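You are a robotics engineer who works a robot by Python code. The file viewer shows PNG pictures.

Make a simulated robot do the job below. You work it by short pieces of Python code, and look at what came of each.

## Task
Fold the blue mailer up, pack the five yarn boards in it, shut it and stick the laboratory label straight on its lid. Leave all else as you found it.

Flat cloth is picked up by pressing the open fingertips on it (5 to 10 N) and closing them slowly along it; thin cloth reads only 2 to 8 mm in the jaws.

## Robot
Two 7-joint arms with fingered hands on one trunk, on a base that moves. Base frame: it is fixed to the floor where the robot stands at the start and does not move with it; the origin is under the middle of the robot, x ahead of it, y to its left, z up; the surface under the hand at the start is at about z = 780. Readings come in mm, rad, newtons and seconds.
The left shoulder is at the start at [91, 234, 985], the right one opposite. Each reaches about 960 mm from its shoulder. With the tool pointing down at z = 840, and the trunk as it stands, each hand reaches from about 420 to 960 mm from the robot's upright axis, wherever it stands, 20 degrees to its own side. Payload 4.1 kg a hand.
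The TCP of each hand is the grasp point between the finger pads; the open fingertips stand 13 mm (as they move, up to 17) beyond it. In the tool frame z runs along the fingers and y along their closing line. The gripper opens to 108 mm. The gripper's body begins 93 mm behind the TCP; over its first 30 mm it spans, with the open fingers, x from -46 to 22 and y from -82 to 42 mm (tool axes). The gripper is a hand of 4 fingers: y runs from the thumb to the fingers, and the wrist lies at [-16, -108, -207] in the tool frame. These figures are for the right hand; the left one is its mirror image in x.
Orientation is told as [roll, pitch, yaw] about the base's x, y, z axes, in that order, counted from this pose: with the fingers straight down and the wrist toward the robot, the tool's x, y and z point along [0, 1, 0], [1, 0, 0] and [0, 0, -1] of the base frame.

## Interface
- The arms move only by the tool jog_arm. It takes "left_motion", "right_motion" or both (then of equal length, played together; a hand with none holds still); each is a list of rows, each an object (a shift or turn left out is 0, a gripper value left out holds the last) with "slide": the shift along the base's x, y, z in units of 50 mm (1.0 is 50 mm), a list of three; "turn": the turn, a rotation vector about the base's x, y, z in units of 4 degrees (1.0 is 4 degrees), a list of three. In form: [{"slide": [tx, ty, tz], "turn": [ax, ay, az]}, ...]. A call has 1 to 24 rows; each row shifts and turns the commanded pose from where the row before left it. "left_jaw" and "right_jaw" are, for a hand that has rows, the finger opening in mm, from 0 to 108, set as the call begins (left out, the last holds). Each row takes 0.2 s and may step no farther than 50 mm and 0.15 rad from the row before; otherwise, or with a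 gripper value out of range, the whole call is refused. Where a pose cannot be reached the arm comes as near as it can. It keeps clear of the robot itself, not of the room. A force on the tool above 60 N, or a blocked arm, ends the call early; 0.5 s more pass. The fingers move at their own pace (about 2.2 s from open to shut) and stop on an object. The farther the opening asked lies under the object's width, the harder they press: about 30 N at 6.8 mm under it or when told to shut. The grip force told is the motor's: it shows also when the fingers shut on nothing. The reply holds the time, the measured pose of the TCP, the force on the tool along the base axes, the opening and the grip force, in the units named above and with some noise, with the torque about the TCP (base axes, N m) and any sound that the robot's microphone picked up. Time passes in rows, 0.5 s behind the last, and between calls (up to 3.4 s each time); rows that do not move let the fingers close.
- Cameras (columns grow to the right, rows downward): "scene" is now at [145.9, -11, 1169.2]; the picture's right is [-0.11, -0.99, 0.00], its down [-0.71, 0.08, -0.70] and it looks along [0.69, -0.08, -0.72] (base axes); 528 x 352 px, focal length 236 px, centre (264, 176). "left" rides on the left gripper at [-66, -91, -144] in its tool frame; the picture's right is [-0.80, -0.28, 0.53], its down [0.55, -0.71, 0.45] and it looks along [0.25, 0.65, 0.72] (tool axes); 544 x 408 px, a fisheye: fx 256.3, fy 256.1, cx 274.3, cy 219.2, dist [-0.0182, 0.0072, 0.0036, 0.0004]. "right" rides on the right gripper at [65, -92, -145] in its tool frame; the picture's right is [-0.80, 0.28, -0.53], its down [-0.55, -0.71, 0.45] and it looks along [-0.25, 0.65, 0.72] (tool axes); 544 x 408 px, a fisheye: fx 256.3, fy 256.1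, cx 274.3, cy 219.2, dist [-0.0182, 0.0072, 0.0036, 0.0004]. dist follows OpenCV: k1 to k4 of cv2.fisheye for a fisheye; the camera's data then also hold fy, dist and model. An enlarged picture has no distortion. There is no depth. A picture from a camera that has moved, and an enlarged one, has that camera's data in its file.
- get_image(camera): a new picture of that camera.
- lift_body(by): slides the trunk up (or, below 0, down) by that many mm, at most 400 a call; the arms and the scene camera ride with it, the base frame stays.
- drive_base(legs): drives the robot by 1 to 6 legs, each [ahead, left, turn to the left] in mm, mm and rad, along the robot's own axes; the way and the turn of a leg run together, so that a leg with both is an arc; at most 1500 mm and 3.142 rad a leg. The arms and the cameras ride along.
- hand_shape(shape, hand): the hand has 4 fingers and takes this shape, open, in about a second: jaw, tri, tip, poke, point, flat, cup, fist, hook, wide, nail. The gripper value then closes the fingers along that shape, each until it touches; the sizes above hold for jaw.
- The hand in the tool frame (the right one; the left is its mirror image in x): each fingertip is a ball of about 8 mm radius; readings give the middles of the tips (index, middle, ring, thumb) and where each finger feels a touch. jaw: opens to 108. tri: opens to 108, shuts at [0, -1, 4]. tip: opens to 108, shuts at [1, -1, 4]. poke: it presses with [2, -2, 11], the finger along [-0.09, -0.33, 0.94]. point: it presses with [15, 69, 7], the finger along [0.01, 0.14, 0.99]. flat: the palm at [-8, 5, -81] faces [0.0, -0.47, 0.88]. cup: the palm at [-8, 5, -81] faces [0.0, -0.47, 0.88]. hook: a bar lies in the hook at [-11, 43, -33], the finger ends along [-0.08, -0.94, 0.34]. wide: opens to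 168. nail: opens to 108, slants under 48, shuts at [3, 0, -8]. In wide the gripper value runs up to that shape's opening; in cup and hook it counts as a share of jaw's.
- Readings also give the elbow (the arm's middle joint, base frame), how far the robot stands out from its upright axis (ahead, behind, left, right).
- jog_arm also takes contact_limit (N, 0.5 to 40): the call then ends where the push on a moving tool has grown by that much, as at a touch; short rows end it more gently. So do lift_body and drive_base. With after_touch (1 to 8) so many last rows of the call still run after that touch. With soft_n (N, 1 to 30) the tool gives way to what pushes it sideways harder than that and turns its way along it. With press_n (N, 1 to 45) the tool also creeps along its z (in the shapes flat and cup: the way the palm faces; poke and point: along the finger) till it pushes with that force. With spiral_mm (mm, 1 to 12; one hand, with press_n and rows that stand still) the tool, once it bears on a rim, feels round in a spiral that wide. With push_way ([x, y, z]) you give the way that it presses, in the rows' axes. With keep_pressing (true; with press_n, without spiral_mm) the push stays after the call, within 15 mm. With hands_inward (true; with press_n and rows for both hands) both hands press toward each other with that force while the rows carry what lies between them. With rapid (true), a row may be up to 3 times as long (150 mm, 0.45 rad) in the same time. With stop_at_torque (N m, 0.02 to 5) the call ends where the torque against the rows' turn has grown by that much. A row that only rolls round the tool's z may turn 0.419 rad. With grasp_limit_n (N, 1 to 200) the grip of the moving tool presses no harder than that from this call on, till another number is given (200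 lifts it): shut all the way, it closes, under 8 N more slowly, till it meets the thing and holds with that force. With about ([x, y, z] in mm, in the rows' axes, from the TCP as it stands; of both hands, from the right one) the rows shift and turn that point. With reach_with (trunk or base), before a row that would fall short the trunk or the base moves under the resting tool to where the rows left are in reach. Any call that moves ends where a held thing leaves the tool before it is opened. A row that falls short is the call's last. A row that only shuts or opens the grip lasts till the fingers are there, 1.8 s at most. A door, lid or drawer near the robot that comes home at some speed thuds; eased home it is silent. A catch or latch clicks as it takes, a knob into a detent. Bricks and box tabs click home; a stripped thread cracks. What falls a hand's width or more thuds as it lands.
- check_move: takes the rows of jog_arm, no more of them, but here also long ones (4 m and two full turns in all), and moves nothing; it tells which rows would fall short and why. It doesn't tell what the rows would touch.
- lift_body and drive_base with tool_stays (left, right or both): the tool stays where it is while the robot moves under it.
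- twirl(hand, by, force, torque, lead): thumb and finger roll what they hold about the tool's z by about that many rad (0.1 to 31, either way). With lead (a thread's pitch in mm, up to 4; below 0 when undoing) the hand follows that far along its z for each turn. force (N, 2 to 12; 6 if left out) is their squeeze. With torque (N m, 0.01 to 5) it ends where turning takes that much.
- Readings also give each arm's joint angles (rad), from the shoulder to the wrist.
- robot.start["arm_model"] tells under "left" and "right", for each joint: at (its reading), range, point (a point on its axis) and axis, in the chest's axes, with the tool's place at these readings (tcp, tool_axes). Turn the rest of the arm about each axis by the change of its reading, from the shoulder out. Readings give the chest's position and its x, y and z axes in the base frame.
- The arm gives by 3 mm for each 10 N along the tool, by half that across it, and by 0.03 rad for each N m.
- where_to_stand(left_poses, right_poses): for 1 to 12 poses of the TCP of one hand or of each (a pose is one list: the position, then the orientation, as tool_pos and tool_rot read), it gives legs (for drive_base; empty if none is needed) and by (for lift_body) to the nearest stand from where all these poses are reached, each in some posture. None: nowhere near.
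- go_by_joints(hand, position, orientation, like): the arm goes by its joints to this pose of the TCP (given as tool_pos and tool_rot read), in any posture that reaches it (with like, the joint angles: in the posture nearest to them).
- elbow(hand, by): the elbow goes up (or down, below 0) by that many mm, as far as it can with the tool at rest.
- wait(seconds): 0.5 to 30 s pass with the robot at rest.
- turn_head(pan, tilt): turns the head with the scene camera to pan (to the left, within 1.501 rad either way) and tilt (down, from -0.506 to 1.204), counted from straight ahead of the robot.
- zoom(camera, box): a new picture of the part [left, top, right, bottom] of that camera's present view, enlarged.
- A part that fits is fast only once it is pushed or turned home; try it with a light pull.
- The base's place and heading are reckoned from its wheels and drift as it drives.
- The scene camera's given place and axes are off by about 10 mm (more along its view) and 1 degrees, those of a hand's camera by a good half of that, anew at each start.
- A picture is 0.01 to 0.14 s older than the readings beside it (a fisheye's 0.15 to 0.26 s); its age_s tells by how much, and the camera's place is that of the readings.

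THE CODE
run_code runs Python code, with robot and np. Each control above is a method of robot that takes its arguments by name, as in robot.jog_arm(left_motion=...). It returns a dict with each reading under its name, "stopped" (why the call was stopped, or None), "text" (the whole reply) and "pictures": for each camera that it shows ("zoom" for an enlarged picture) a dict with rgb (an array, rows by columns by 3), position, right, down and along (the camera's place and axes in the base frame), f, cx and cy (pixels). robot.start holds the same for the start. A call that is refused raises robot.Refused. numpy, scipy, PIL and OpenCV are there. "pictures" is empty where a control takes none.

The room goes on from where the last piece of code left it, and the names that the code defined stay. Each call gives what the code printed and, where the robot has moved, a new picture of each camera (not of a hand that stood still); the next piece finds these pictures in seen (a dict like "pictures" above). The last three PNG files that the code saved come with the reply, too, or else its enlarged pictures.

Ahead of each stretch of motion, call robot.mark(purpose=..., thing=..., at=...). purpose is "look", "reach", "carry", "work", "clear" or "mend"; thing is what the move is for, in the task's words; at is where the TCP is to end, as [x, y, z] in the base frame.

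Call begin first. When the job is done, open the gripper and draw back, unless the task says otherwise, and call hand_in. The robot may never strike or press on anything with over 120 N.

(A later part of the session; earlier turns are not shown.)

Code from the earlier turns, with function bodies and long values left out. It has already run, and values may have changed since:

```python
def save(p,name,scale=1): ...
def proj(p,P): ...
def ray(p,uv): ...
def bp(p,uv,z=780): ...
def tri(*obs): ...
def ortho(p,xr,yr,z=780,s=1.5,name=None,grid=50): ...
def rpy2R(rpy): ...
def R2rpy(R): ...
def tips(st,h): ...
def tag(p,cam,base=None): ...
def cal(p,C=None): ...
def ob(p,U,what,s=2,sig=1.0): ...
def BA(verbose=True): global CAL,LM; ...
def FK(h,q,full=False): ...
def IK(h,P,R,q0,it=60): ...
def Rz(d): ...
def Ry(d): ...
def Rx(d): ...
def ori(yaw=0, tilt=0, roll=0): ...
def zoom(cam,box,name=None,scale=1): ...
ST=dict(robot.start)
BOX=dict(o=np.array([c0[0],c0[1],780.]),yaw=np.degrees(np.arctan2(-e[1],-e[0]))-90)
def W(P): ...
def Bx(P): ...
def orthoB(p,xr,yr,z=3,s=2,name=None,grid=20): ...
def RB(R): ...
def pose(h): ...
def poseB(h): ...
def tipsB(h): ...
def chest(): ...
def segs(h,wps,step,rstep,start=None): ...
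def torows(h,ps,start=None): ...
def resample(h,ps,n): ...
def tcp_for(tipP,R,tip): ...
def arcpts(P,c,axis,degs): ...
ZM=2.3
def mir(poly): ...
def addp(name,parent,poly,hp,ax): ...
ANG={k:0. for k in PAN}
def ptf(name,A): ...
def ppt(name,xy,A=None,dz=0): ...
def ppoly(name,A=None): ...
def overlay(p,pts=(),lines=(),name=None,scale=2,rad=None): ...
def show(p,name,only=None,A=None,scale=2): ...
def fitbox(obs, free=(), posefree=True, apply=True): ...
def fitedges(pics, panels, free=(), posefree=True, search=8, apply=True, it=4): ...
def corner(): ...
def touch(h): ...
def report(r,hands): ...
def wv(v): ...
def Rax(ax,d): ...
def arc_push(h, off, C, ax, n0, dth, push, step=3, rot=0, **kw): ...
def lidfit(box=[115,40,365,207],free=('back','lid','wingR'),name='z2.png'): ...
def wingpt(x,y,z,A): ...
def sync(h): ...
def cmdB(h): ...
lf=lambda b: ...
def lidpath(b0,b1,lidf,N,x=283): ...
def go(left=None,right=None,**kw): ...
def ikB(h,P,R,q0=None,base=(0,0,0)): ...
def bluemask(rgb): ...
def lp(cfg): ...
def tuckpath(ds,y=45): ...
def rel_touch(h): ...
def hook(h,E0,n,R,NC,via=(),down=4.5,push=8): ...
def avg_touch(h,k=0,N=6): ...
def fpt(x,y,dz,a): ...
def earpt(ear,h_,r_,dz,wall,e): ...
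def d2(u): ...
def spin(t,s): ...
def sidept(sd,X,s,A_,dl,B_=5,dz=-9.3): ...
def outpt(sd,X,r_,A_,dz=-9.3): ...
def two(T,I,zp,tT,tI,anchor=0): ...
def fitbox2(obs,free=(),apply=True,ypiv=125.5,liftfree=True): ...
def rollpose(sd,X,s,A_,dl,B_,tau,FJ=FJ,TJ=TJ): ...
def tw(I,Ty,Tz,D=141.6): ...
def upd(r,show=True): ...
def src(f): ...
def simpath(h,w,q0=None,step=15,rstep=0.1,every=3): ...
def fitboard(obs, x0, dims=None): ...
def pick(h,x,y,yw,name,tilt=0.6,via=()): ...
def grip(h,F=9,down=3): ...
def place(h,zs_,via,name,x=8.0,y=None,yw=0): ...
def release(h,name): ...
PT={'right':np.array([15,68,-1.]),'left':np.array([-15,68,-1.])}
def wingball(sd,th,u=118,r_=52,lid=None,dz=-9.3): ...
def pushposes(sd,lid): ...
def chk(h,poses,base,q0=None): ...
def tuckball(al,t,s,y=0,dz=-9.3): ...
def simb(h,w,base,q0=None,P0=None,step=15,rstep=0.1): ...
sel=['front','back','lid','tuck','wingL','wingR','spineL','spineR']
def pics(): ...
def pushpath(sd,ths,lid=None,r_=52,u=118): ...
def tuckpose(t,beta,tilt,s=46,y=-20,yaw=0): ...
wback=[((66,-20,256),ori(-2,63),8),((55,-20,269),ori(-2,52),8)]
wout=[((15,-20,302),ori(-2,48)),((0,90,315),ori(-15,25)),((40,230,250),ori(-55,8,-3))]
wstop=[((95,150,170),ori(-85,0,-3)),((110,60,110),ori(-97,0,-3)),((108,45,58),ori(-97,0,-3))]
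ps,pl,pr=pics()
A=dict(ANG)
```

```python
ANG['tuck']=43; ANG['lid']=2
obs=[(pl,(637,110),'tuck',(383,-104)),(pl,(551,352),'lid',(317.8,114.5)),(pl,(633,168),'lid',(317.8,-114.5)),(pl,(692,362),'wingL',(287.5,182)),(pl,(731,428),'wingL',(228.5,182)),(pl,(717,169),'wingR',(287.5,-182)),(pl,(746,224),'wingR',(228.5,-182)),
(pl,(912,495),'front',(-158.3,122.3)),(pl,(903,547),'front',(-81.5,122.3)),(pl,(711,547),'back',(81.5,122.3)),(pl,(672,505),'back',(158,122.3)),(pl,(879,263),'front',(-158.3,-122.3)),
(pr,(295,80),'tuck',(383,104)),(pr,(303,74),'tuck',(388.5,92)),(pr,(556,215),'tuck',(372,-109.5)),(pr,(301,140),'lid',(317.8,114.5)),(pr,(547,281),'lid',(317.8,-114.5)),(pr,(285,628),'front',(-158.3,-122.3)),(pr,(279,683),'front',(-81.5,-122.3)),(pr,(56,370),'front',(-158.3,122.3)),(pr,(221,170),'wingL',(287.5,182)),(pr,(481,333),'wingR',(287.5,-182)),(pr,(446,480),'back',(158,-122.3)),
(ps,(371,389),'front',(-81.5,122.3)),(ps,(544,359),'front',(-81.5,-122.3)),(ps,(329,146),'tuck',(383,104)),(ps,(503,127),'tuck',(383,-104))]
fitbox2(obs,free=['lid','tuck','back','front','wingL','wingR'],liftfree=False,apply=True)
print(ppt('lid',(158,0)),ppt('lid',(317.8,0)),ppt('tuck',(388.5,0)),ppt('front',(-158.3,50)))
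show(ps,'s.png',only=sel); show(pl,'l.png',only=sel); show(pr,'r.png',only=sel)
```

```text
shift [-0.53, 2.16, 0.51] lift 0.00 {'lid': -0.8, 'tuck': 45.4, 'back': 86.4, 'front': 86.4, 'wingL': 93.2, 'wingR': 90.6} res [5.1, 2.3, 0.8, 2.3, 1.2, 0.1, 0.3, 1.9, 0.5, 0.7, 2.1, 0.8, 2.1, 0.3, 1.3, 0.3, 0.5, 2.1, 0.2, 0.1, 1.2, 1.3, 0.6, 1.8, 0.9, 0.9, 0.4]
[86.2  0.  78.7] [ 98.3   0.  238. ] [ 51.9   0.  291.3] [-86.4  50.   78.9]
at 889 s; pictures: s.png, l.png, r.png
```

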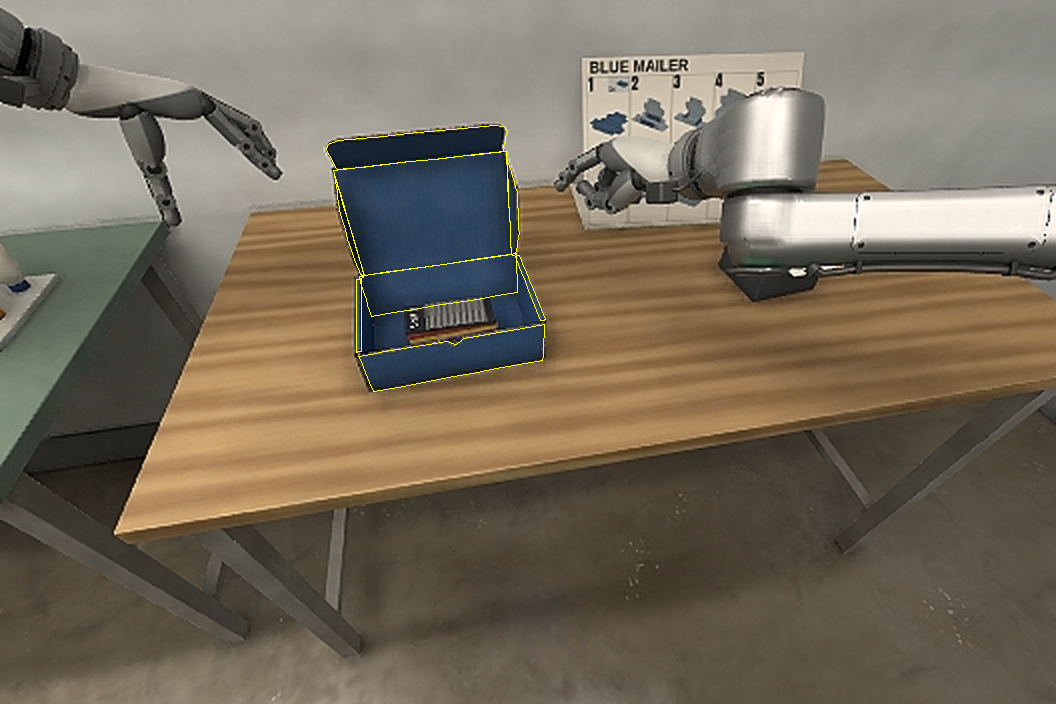

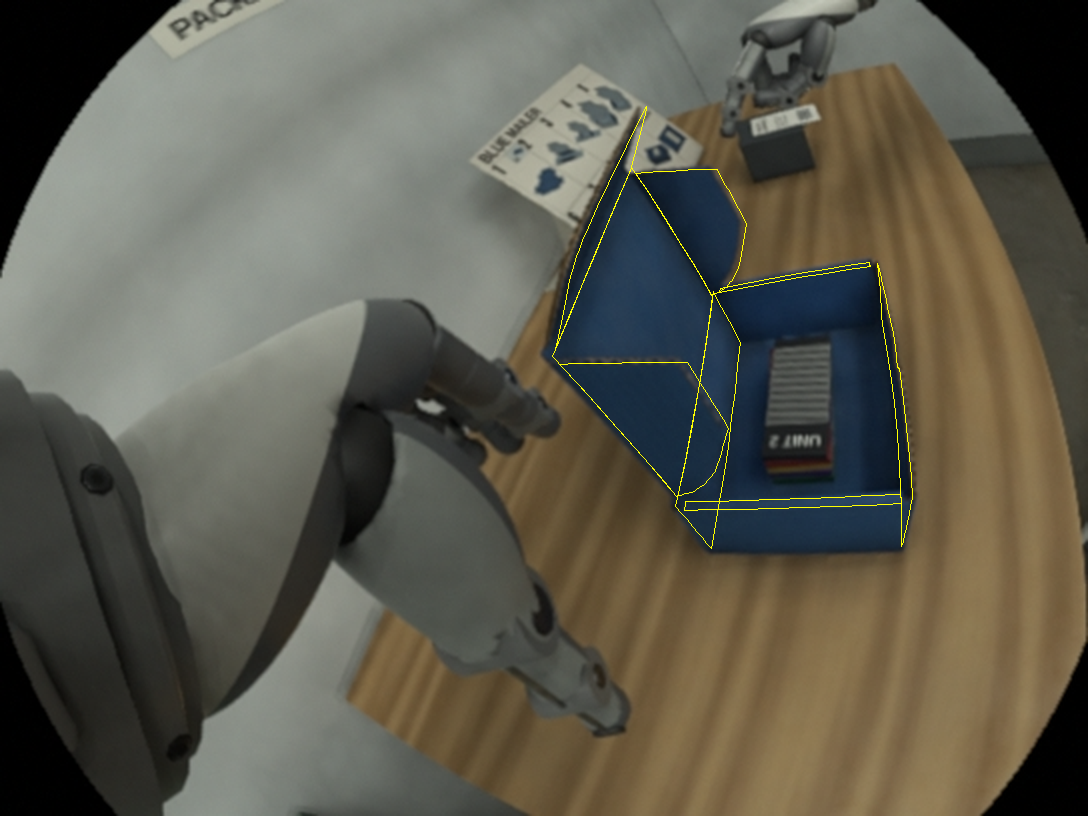

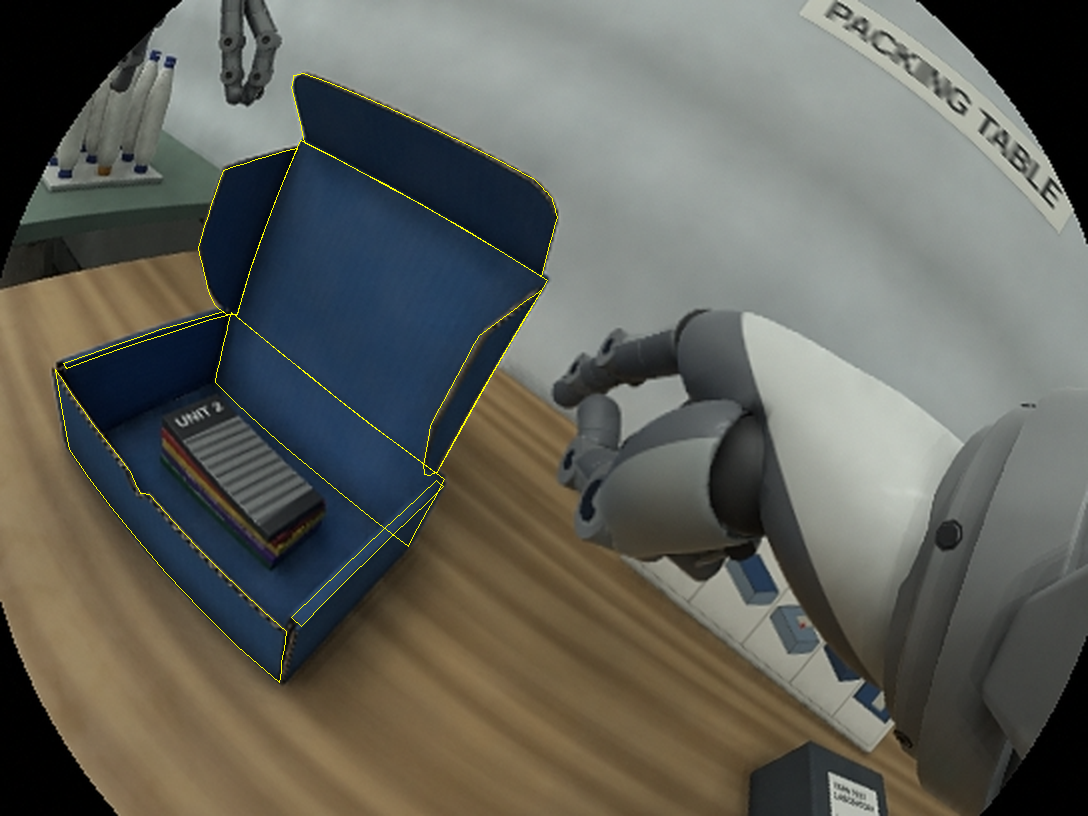

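```python
def clpose(al,t,tilt,s0=53,y=3,yaw=8,dz=-8.6,ds=0):
    phi=(180-al+t)-tilt-(180-94.4+45.4-8)
    s=s0-7*np.radians(phi)+ds; R=ori(yaw,tilt)
    return (tcp_for(tuckball(al,t,s,y,dz),R,PT['right']),R)
ph1=[(94.4,45.4,8),(86,51,10),(76,56,12),(66,59,15),(57,62,18),(50,65,21)]
w1=[clpose(*a) for a in ph1]
ph2=[(47,78,25),(42,92,30),(36,101,34),(30,104,37),(24,104,40),(18,104,43)]
w2=[clpose(*a) for a in ph2]
wapp=[((-30,-170,285),ori(12,12,4)),((-2,-70,303),ori(9,8)),(w1[0][0]+[6,0,12],w1[0][1],20)]
q=simpath('right',wapp+w1+w2)
go(right=wapp+w1+w2,check=True)
robot.mark(purpose='work',thing='lid of the blue mailer',at=W(w1[-1][0]).tolist())
r=go(right=wapp,quiet=True)
r=go(right=w1,step=11)
print(tipsB('right')[0],Bx(ST['right_elbow']))
ps,pl,pr=pics()
A=dict(ANG); A['lid']=180-ANG['back']-50; A['tuck']=65
show(ps,'s.png',only=sel,A=A); show(pl,'l.png',only=sel,A=A); show(pr,'r.png',only=sel,A=A)
```

```text
[ -30. -170.  285.] [1.45, 1.16, -1.14, 2.07, 1.09, -1.07, 1.08] dmax 0.10 err 0/0 margin 0.44(j4) elbow [-387. -488.  398.] wrist [-169. -231.  463.]
[ -2. -70. 303.] [1.71, 0.9, -1.33, 1.9, 1.13, -1.21, 1.23] dmax 0.03 err 0/0 margin 0.61(j4) elbow [-318. -394.  450.] wrist [-134. -107.  493.]
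[ 11. -21. 287.] [1.74, 0.77, -1.37, 1.82, 1.09, -1.22, 1.3] dmax 0.03 err 0/0 margin 0.69(j4) elbow [-292. -352.  447.] wrist [-121.  -56.  477.]
[  5. -21. 275.] [1.72, 0.78, -1.38, 1.86, 1.06, -1.22, 1.33] dmax 0.03 err 0/0 margin 0.66(j4) elbow [-292. -356.  440.] wrist [-127.  -56.  465.]
[-27. -21. 263.] [1.7, 0.82, -1.39, 2.0, 0.97, -1.25, 1.44] dmax 0.05 err 0/0 margin 0.51(j4) elbow [-300. -372.  436.] wrist [-166.  -57.  448.]
[-61. -21. 245.] [1.66, 0.85, -1.41, 2.14, 0.87, -1.3, 1.56] dmax 0.05 err 0/0 margin 0.37(j4) elbow [-305. -386.  425.] wrist [-206.  -58.  425.]
[-90. -21. 222.] [1.6, 0.86, -1.43, 2.27, 0.72, -1.36, 1.66] dmax 0.05 err 0/0 margin 0.25(j4) elbow [-305. -395.  404.] wrist [-244.  -59.  394.]
[-112.  -21.  197.] [1.51, 0.84, -1.45, 2.35, 0.56, -1.44, 1.72] dmax 0.05 err 0/0 margin 0.16(j4) elbow [-303. -400.  372.] wrist [-275.  -60.  360.]
[-125.  -21.  173.] [1.41, 0.81, -1.46, 2.39, 0.4, -1.51, 1.73] dmax 0.08 err 0/0 margin 0.12(j4) elbow [-302. -401.  333.] wrist [-297.  -61.  328.]
[-126.  -20.  151.] [1.25, 0.76, -1.42, 2.38, 0.21, -1.57, 1.66] dmax 0.10 err 0/0 margin 0.14(j4) elbow [-308. -401.  271.] wrist [-307.  -62.  293.]
[-124.  -20.  124.] [0.99, 0.66, -1.3, 2.33, -0.05, -1.58, 1.47] dmax 0.14 err 0/0 margin 0.19(j4) elbow [-337. -392.  173.] wrist [-317.  -63.  249.]
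[-123.  -20.  100.] [0.7, 0.52, -1.12, 2.26, -0.28, -1.48, 1.2] dmax 0.15 err 0/0 margin 0.25(j4) elbow [-395. -361.   69.] wrist [-324.  -64.  211.]
[-124.  -19.   80.] [0.48, 0.38, -0.98, 2.2, -0.43, -1.33, 1.0] dmax 0.12 err 0/0 margin 0.31(j4) elbow [-456. -321.    4.] wrist [-331.  -65.  180.]
[-126.  -19.   61.] [0.36, 0.32, -0.93, 2.15, -0.55, -1.18, 0.94] dmax 0.08 err 0/0 margin 0.36(j4) elbow [-499. -301.  -24.] wrist [-337.  -65.  150.]
[-125.  -19.   42.] [0.29, 0.31, -0.92, 2.09, -0.65, -1.05, 0.99] dmax 0.07 err 0/0 margin 0.42(j4) elbow [-526. -298.  -34.] wrist [-341.  -65.  119.]
21 rows: every row is in reach
right fingertips at the last pose, as now bent (base frame): [[545.0, 239.0, 869.0], [445.0, 229.0, 860.0], [437.0, 214.0, 865.0], [500.0, 242.0, 867.0]]
t=897.2 
  left F [ 0.5 -0.7 -1.1]
  right P [-124.4  -18.8  174.7] rpy [  0.1 -21.3   7.8] F [-0.87, 0.78, 1.0] w 0.0 g 0.1 lag [-0.9 -1.8 -1.4] touch [[-63.3, 4.4, 192.9], None, None, None]
[-64.4   5.3 199.3] [-299.8 -397.6  370. ]
at 897 s; pictures: scene, right, s.png, l.png, r.png
```

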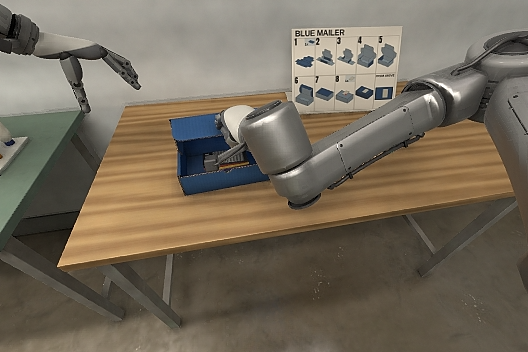

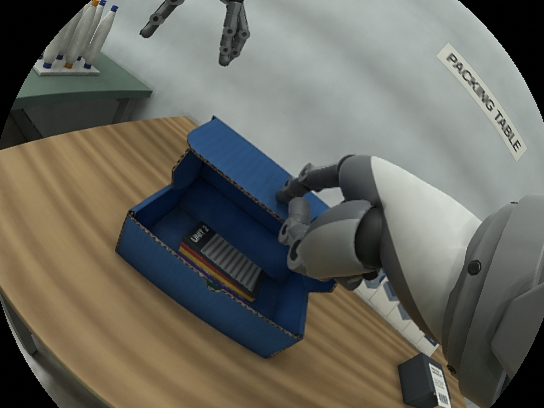

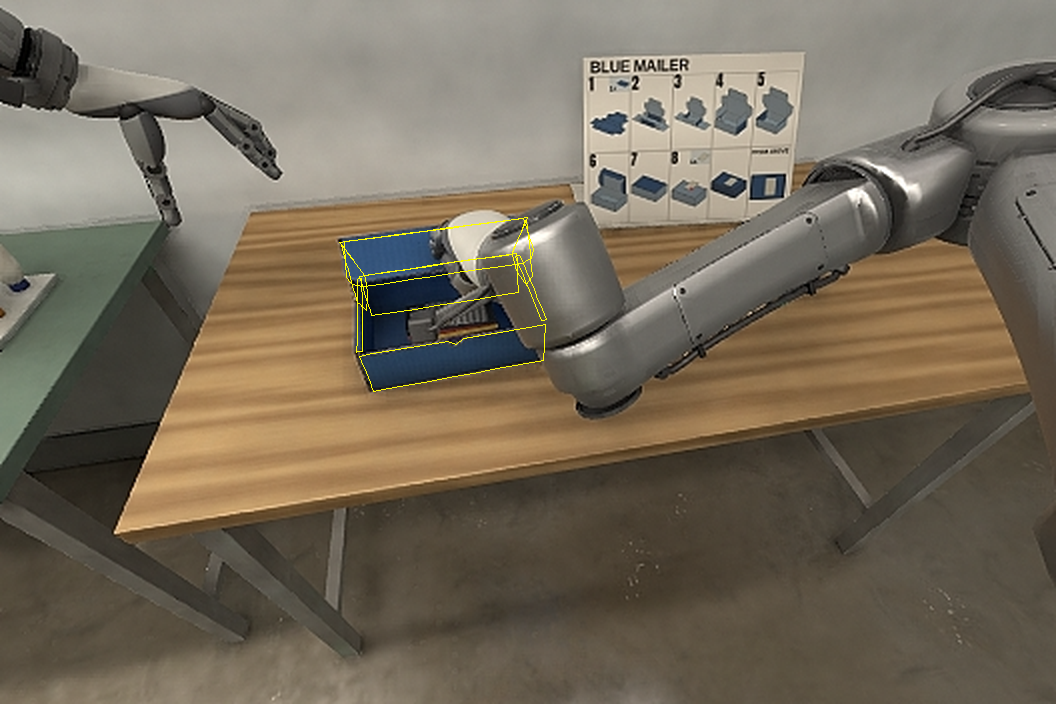

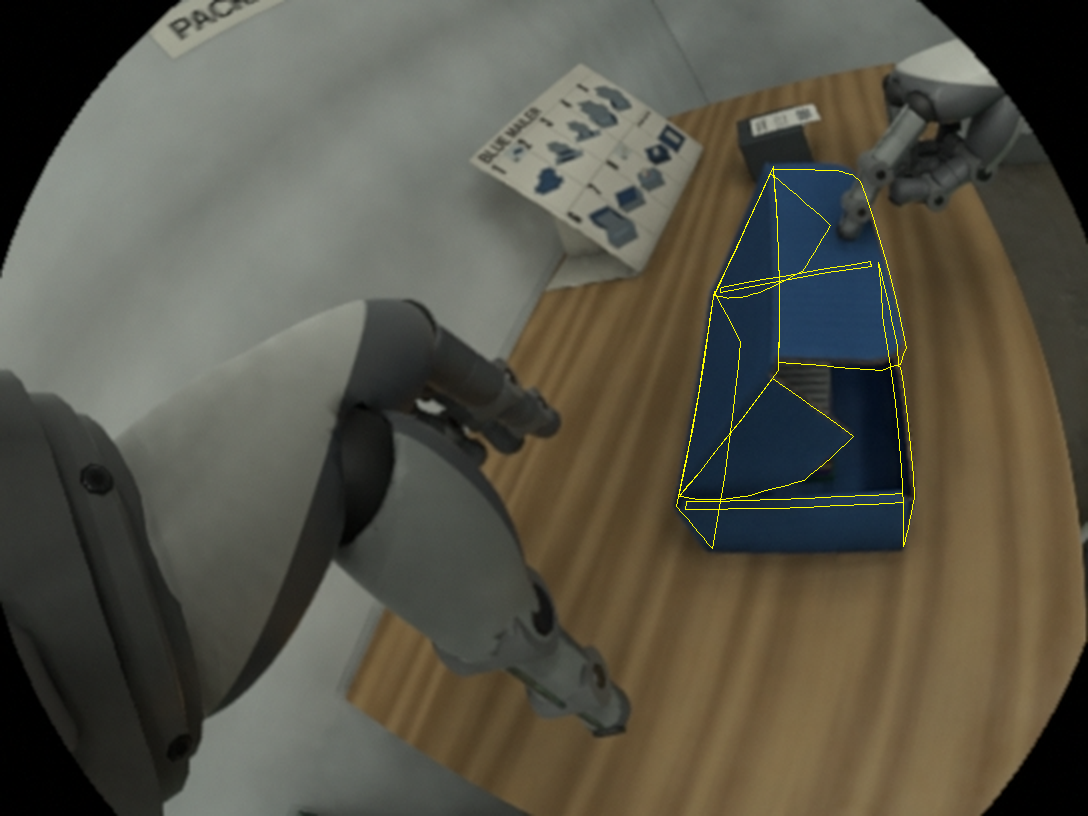

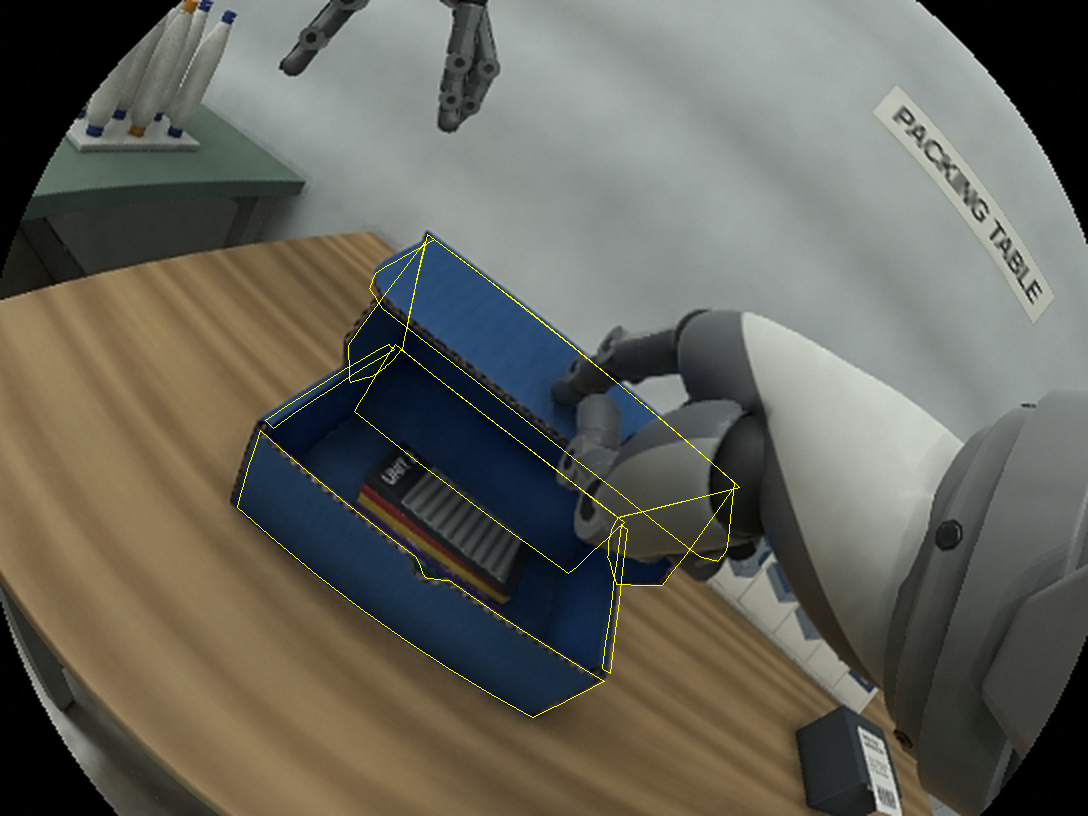

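```python
ANG['lid']=180-ANG['back']-51; ANG['tuck']=63
tl=np.array(ST['left_fingertips']); print(tl)
Rs=ori(-97.5,0,-3); print((tl@Rs.T).round(1))
wall=ppt('back',(81.5+56,0),dz=-1.8); print(wall, ppt('back',(158,0),dz=-1.8))
Ps=np.array([wall[0]+10.5,42,62])-[(tl@Rs.T)[[0,3],0].mean(),0,0]; print(Ps)
robot.mark(purpose='reach',thing='back wall of the blue mailer',at=W(Ps).tolist())
ws=[((92,150,180),ori(-85,0,-3)),((Ps[0]+8,60,115),Rs),(Ps+[5,0,0],Rs,22)]
go(left=ws,check=True)
r=go(left=ws,quiet=True)
r=go(left=[(Ps,Rs,2.5)])
print(tipsB('left'))
ps,pl,pr=pics()
show(ps,'s.png',only=sel); show(pl,'l.png',only=sel); show(pr,'r.png',only=sel)
```

```text
[[ -7.8  57.9   4.9]
 [  9.7  62.2   4. ]
 [ 27.6  61.8   0.3]
 [  7.3 -60.5   1.5]]
[[-15.5 -56.4  -4.5]
 [  1.3 -62.9  -4.5]
 [ 19.2 -64.9  -1.7]
 [ 15.   59.   -1.9]]
[86.8  0.  58.1] [88.   0.  78.5]
[97.5 42.  62. ]
11 rows: every row is in reach
left fingertips at the last pose, as now bent (base frame): [[697.0, 173.0, 836.0], [712.0, 162.0, 837.0], [728.0, 155.0, 840.0], [761.0, 275.0, 838.0]]
t=900.8 
  left P [98.7 40.5 78.6] rpy [ -2.9  -4.4 -97.1] F [6.33, 3.54, 32.0] w 105.8 g 0.1 lag [ -1.2   1.5 -16.6] touch [[78.9, -29.1, 78.5], None, None, None]
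  right F [-1.1 -0.6  1.7]
[[ 84.9 -22.2  82.4]
 [100.4 -22.6  78.8]
 [118.4 -24.2  81.6]
 [113.3  99.3  72.1]]
at 901 s; pictures: scene, right, left, s.png, l.png, r.png
```

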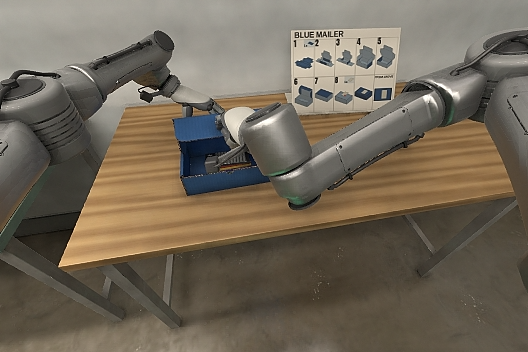

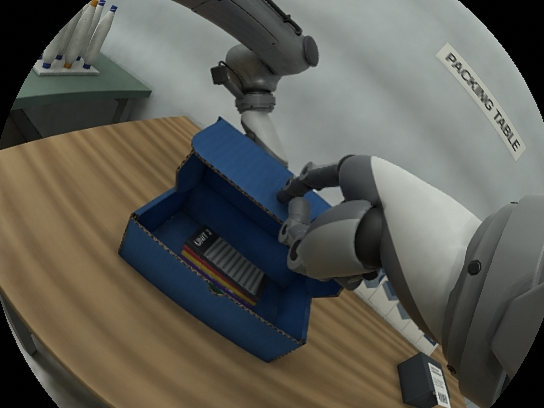

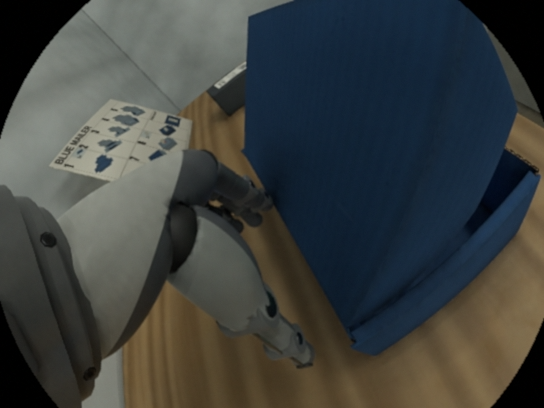

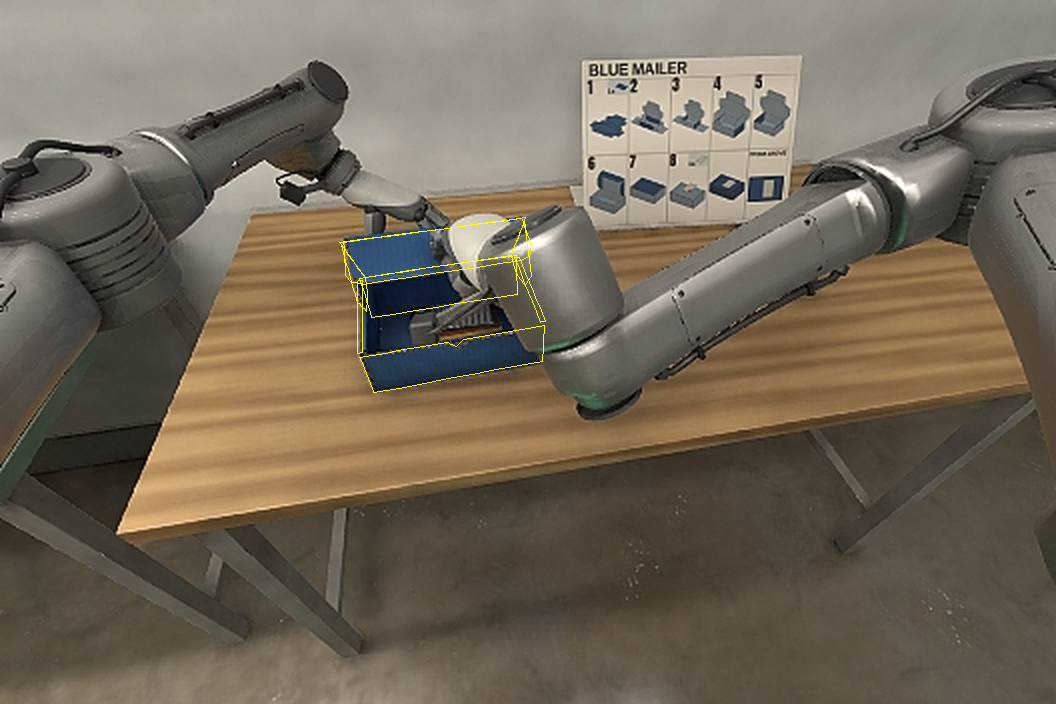

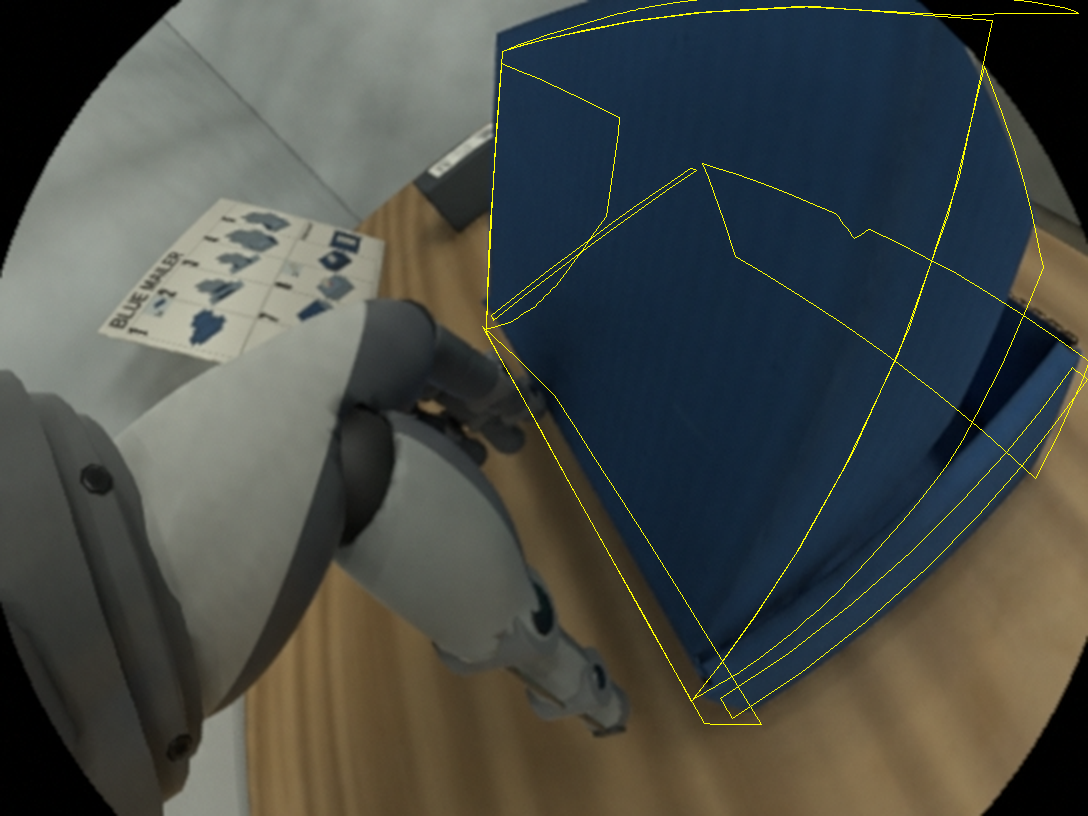

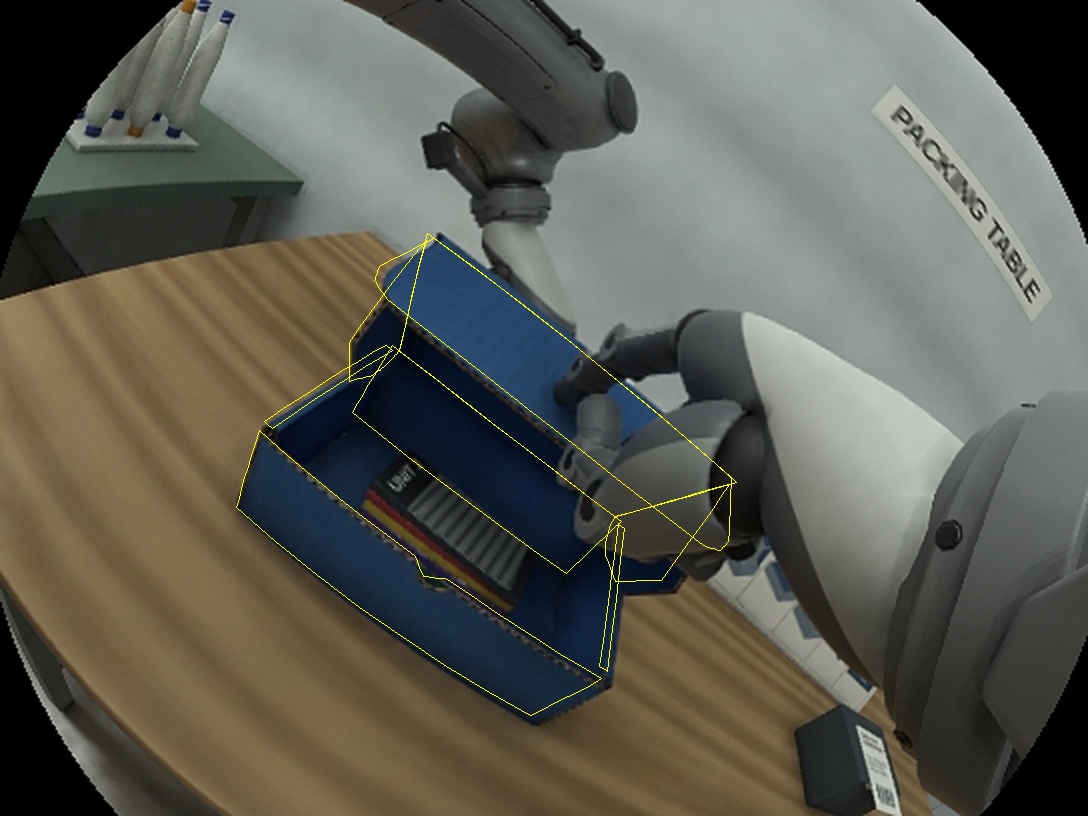

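```python
robot.mark(purpose='mend',thing='back wall of the blue mailer',at=W([104,40,94]).tolist())
Rs=ori(-83,0,-3); print((tl@Rs.T).round(1))
r=go(left=[((98,41,88),ori(-97,0,-3),10),((105,40,94),Rs,10)])
print(tipsB('left'))
ps,pl,pr=pics()
show(ps,'s.png',only=sel); show(pl,'l.png',only=sel); show(pr,'r.png',only=sel)
```

```text
[[ -0.9 -58.4  -4.5]
 [ 17.  -60.6  -4.5]
 [ 34.9 -58.   -1.7]
 [ -0.2  60.9  -1.9]]
t=903.0 
  left P [103.9  40.2  93.7] rpy [ -3.3  -0.1 -83. ] F [-0.35, -0.21, 0.0] w 105.8 g 0.0 lag [ 1.1 -0.2  0.3] touch None
  right F [-0.1  0.8  0.9]
[[102.3 -20.2  90. ]
 [120.9 -20.4  89.3]
 [138.8 -17.8  92. ]
 [103.7 101.1  91.7]]
at 903 s; pictures: scene, right, left, s.png, l.png, r.png
```

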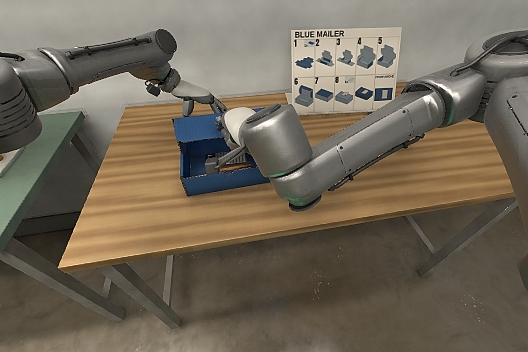

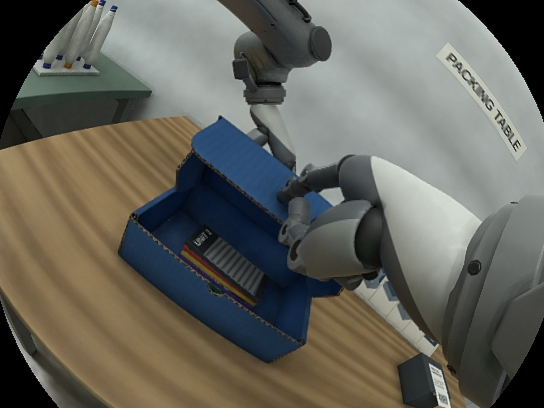

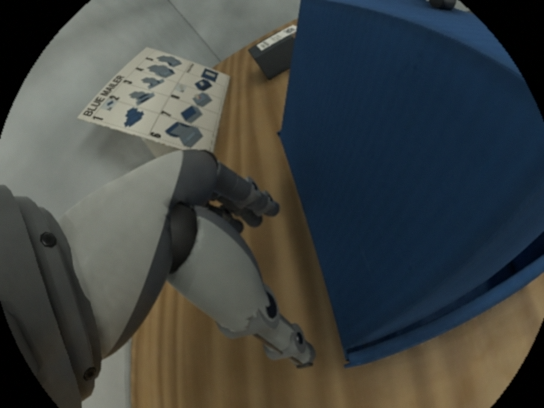

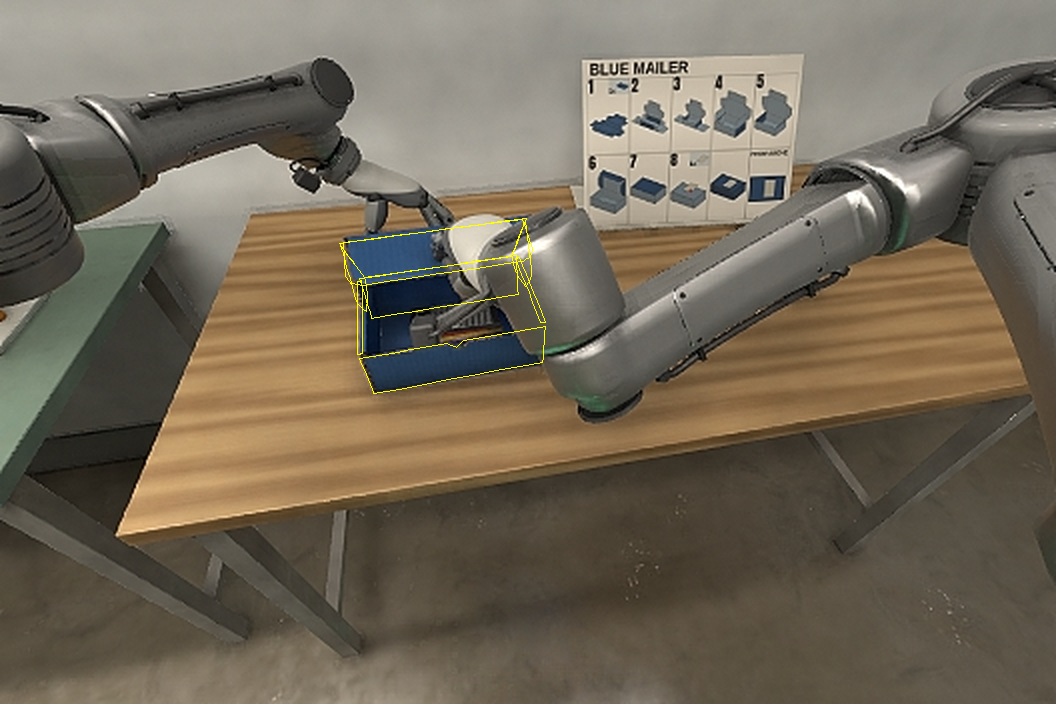

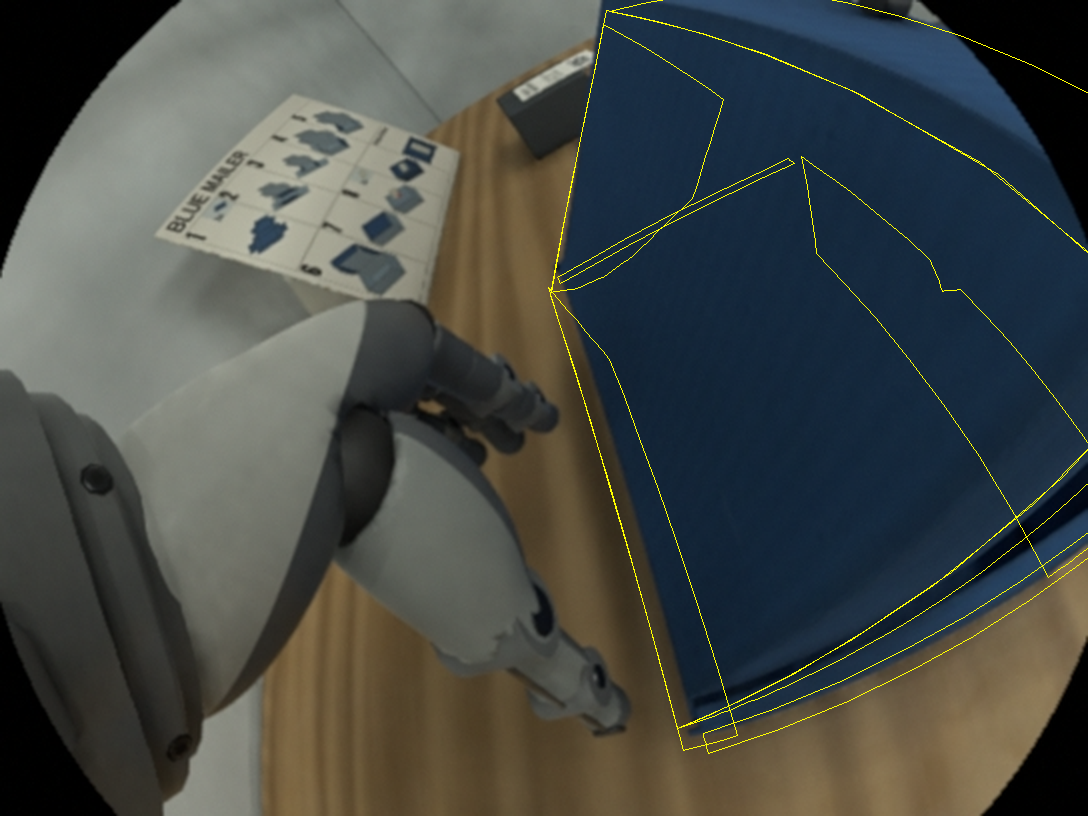

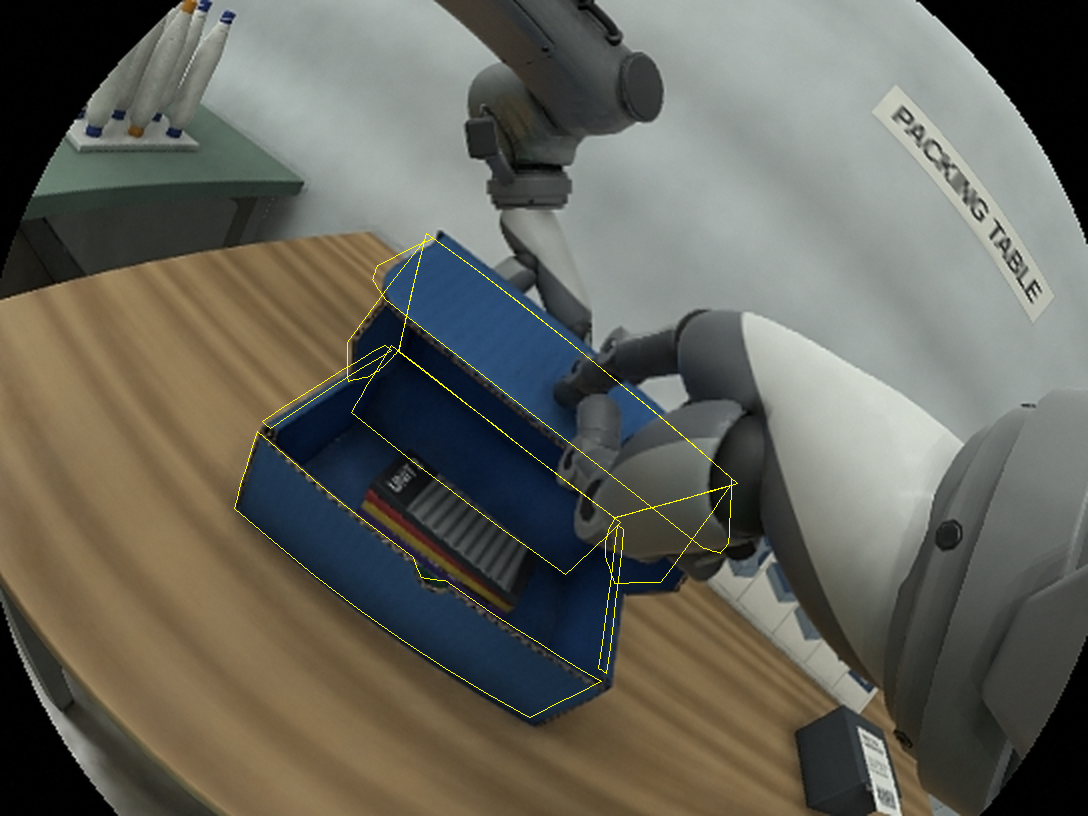

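```python
obs=[(pr,(239,511),'front',(-81.5,122.3)),(pr,(534,723),'front',(-81.5,-122.3)),(pr,(265,433),'front',(-158.3,122.3)),(pr,(606,686),'front',(-158.3,-122.3)),(pr,(440,234),'lid',(317.8,114.5)),(pr,(384,288),'tuck',(383,104)),(pr,(676,589),'wingR',(287.5,-182)),(pr,(432,586),'front',(-148,0)),
(pl,(560,267),'back',(158,-122.3)),(pl,(694,727),'back',(158,122.3)),(ps,(376,393),'front',(-81.5,122.3)),(ps,(363,358),'front',(-158.3,122.3)),(ps,(344,240),'lid',(317.8,114.5))]
fitbox2(obs,free=['lid','tuck','back'],liftfree=False,apply=True)
print('alpha',180-ANG['back']-ANG['lid'],ppt('lid',(158,0)),ppt('tuck',(388.5,0)),tipsB('left'),tipsB('right')[0])
R_,t_=ptf('tuck',ANG); print('ball in tuck',R_.T@(tipsB('right')[0]-t_)-[317.8,0,ZM])
show(pl,'l.png',only=sel); show(pr,'r.png',only=sel)
```

```text
shift [-0.33, -6.3, -0.95] lift -0.00 {'lid': 34.5, 'tuck': 70.7, 'back': 91.8} res [1.3, 0.2, 1.2, 0.9, 0.8, 1.4, 0.6, 2.2, 2.8, 1.3, 0.9, 0.6, 0.5]
alpha 53.67761045558292 [79.   0.  78.8] [-83.2   0.  186.8] [[102.9 -12.2  90. ]
 [121.4 -12.1  89.3]
 [139.3  -9.2  92. ]
 [102.2 109.1  91.7]] [-64.3   6.8 198.8]
ball in tuck [49.1  6.8 -5.9]
at 903 s; pictures: l.png, r.png
```

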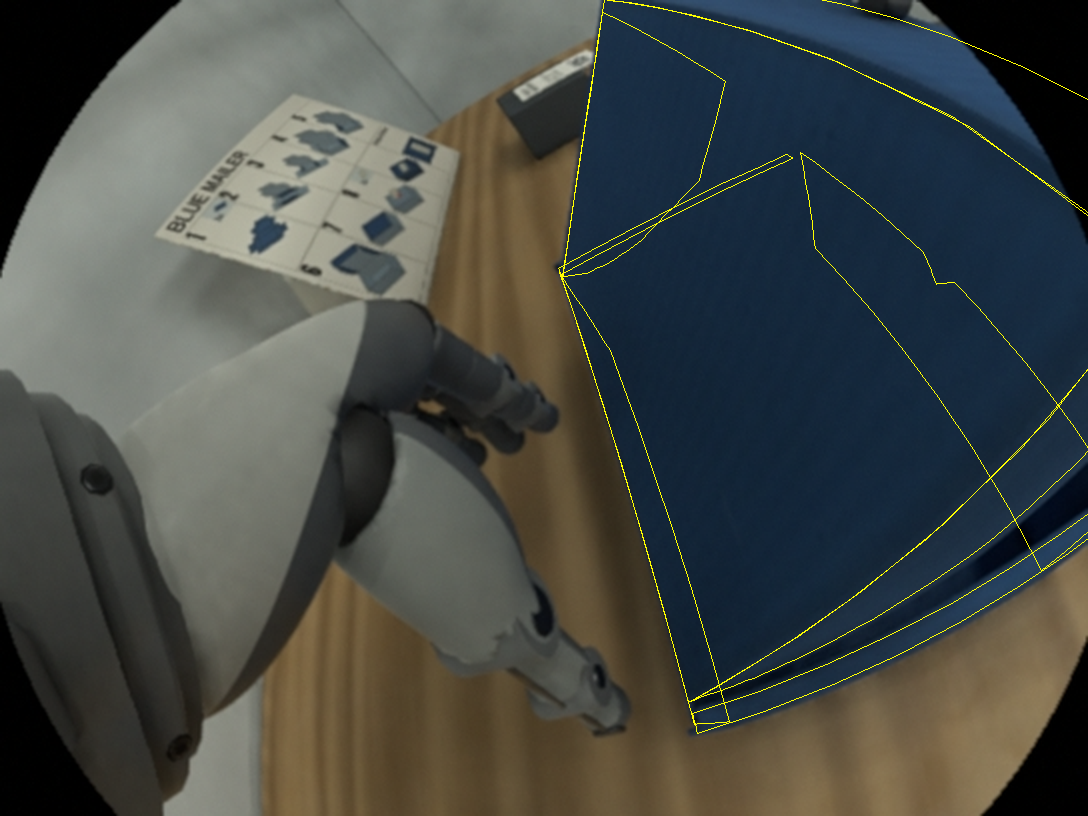

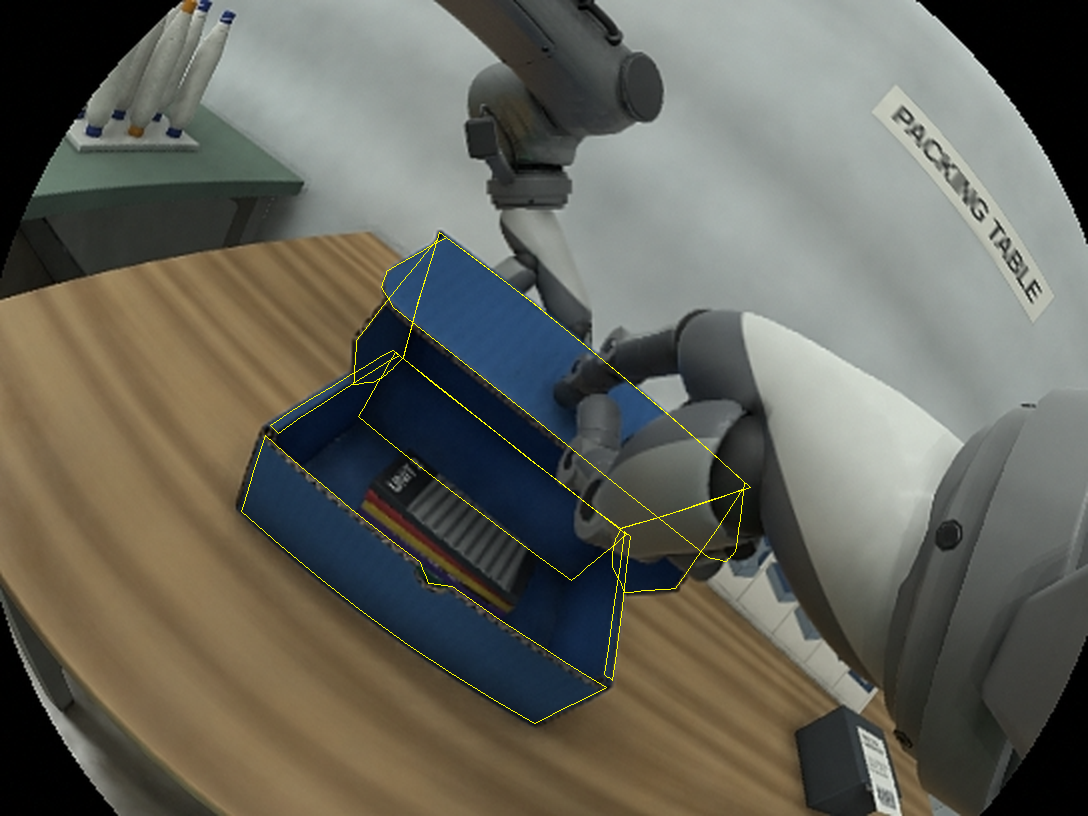

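```python
ANG['lid']+=ANG['back']-91; ANG['back']=91.0
robot.mark(purpose='reach',thing='back wall of the blue mailer',at=W([93,42,52]).tolist())
r=go(left=[((101,44,70),Rs,12),((97,42,53),Rs,9),((93,42,52),Rs,2)],contact_limit=4)
print(tipsB('left'))
def clpose(al,t,tilt,s0=55,y=6,yaw=8,dz=-7.6,ds=0):
    phi=(180-al+t)-tilt-(180-94.4+45.4-8)
    s=s0-7*np.radians(phi)+ds; R=ori(yaw,tilt)
    return (tcp_for(tuckball(al,t,s,y,dz),R,PT['right']),R)
print(clpose(53.7,70.7,21)[0],cmdB('right')[0],poseB('right')[0])
robot.mark(purpose='work',thing='lid of the blue mailer',at=W(clpose(18,106,43)[0]).tolist())
ph2=[(50,78,24),(46,88,28),(41,97,31),(36,103,34),(33,105,36)]
r=go(right=[clpose(*a) for a in ph2],step=7)
print(tipsB('right')[0],touch('left'),Bx(ST['right_elbow']))
ps,pl,pr=pics()
A=dict(ANG); A['lid']=180-ANG['back']-33; A['tuck']=103
show(ps,'s.png',only=sel,A=A); show(pl,'l.png',only=sel,A=A); show(pr,'r.png',only=sel,A=A)
```

```text
t=905.8 
  left P [92.5 42.9 51. ] rpy [ -3.   -0.2 -83.2] F [-0.67, -0.54, -0.2] w 105.8 g 0.0 lag [ 0.5 -0.9  1. ] touch None
  right F [-2.   0.2  1.7]
[[ 90.6 -17.4  47.4]
 [109.2 -17.8  46.8]
 [127.1 -15.2  49.5]
 [ 92.5 103.8  48.9]]
[-124.5  -17.6  176.7] [-124.7  -16.3  173.3] [-125.2  -17.7  173.6]
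t=909.3 
  left F [ 3.6 -0.4 -0.1]
  right P [-129.2  -17.1   88.1] rpy [ -0.1 -36.7   8.2] F [-3.89, -1.28, 2.9] w 103.4 g 0.1 lag [ 1.5  0.7 -1.2] touch [[-69.1, 2.8, 127.4], None, None, None]
[-78.4   4.7 127.6] [[82.8, -9.1, 69.7], None, None, [82.1, 97.3, 75.8]] [-294.  -387.2  268.9]
at 909 s; pictures: scene, right, left, s.png, l.png, r.png
```

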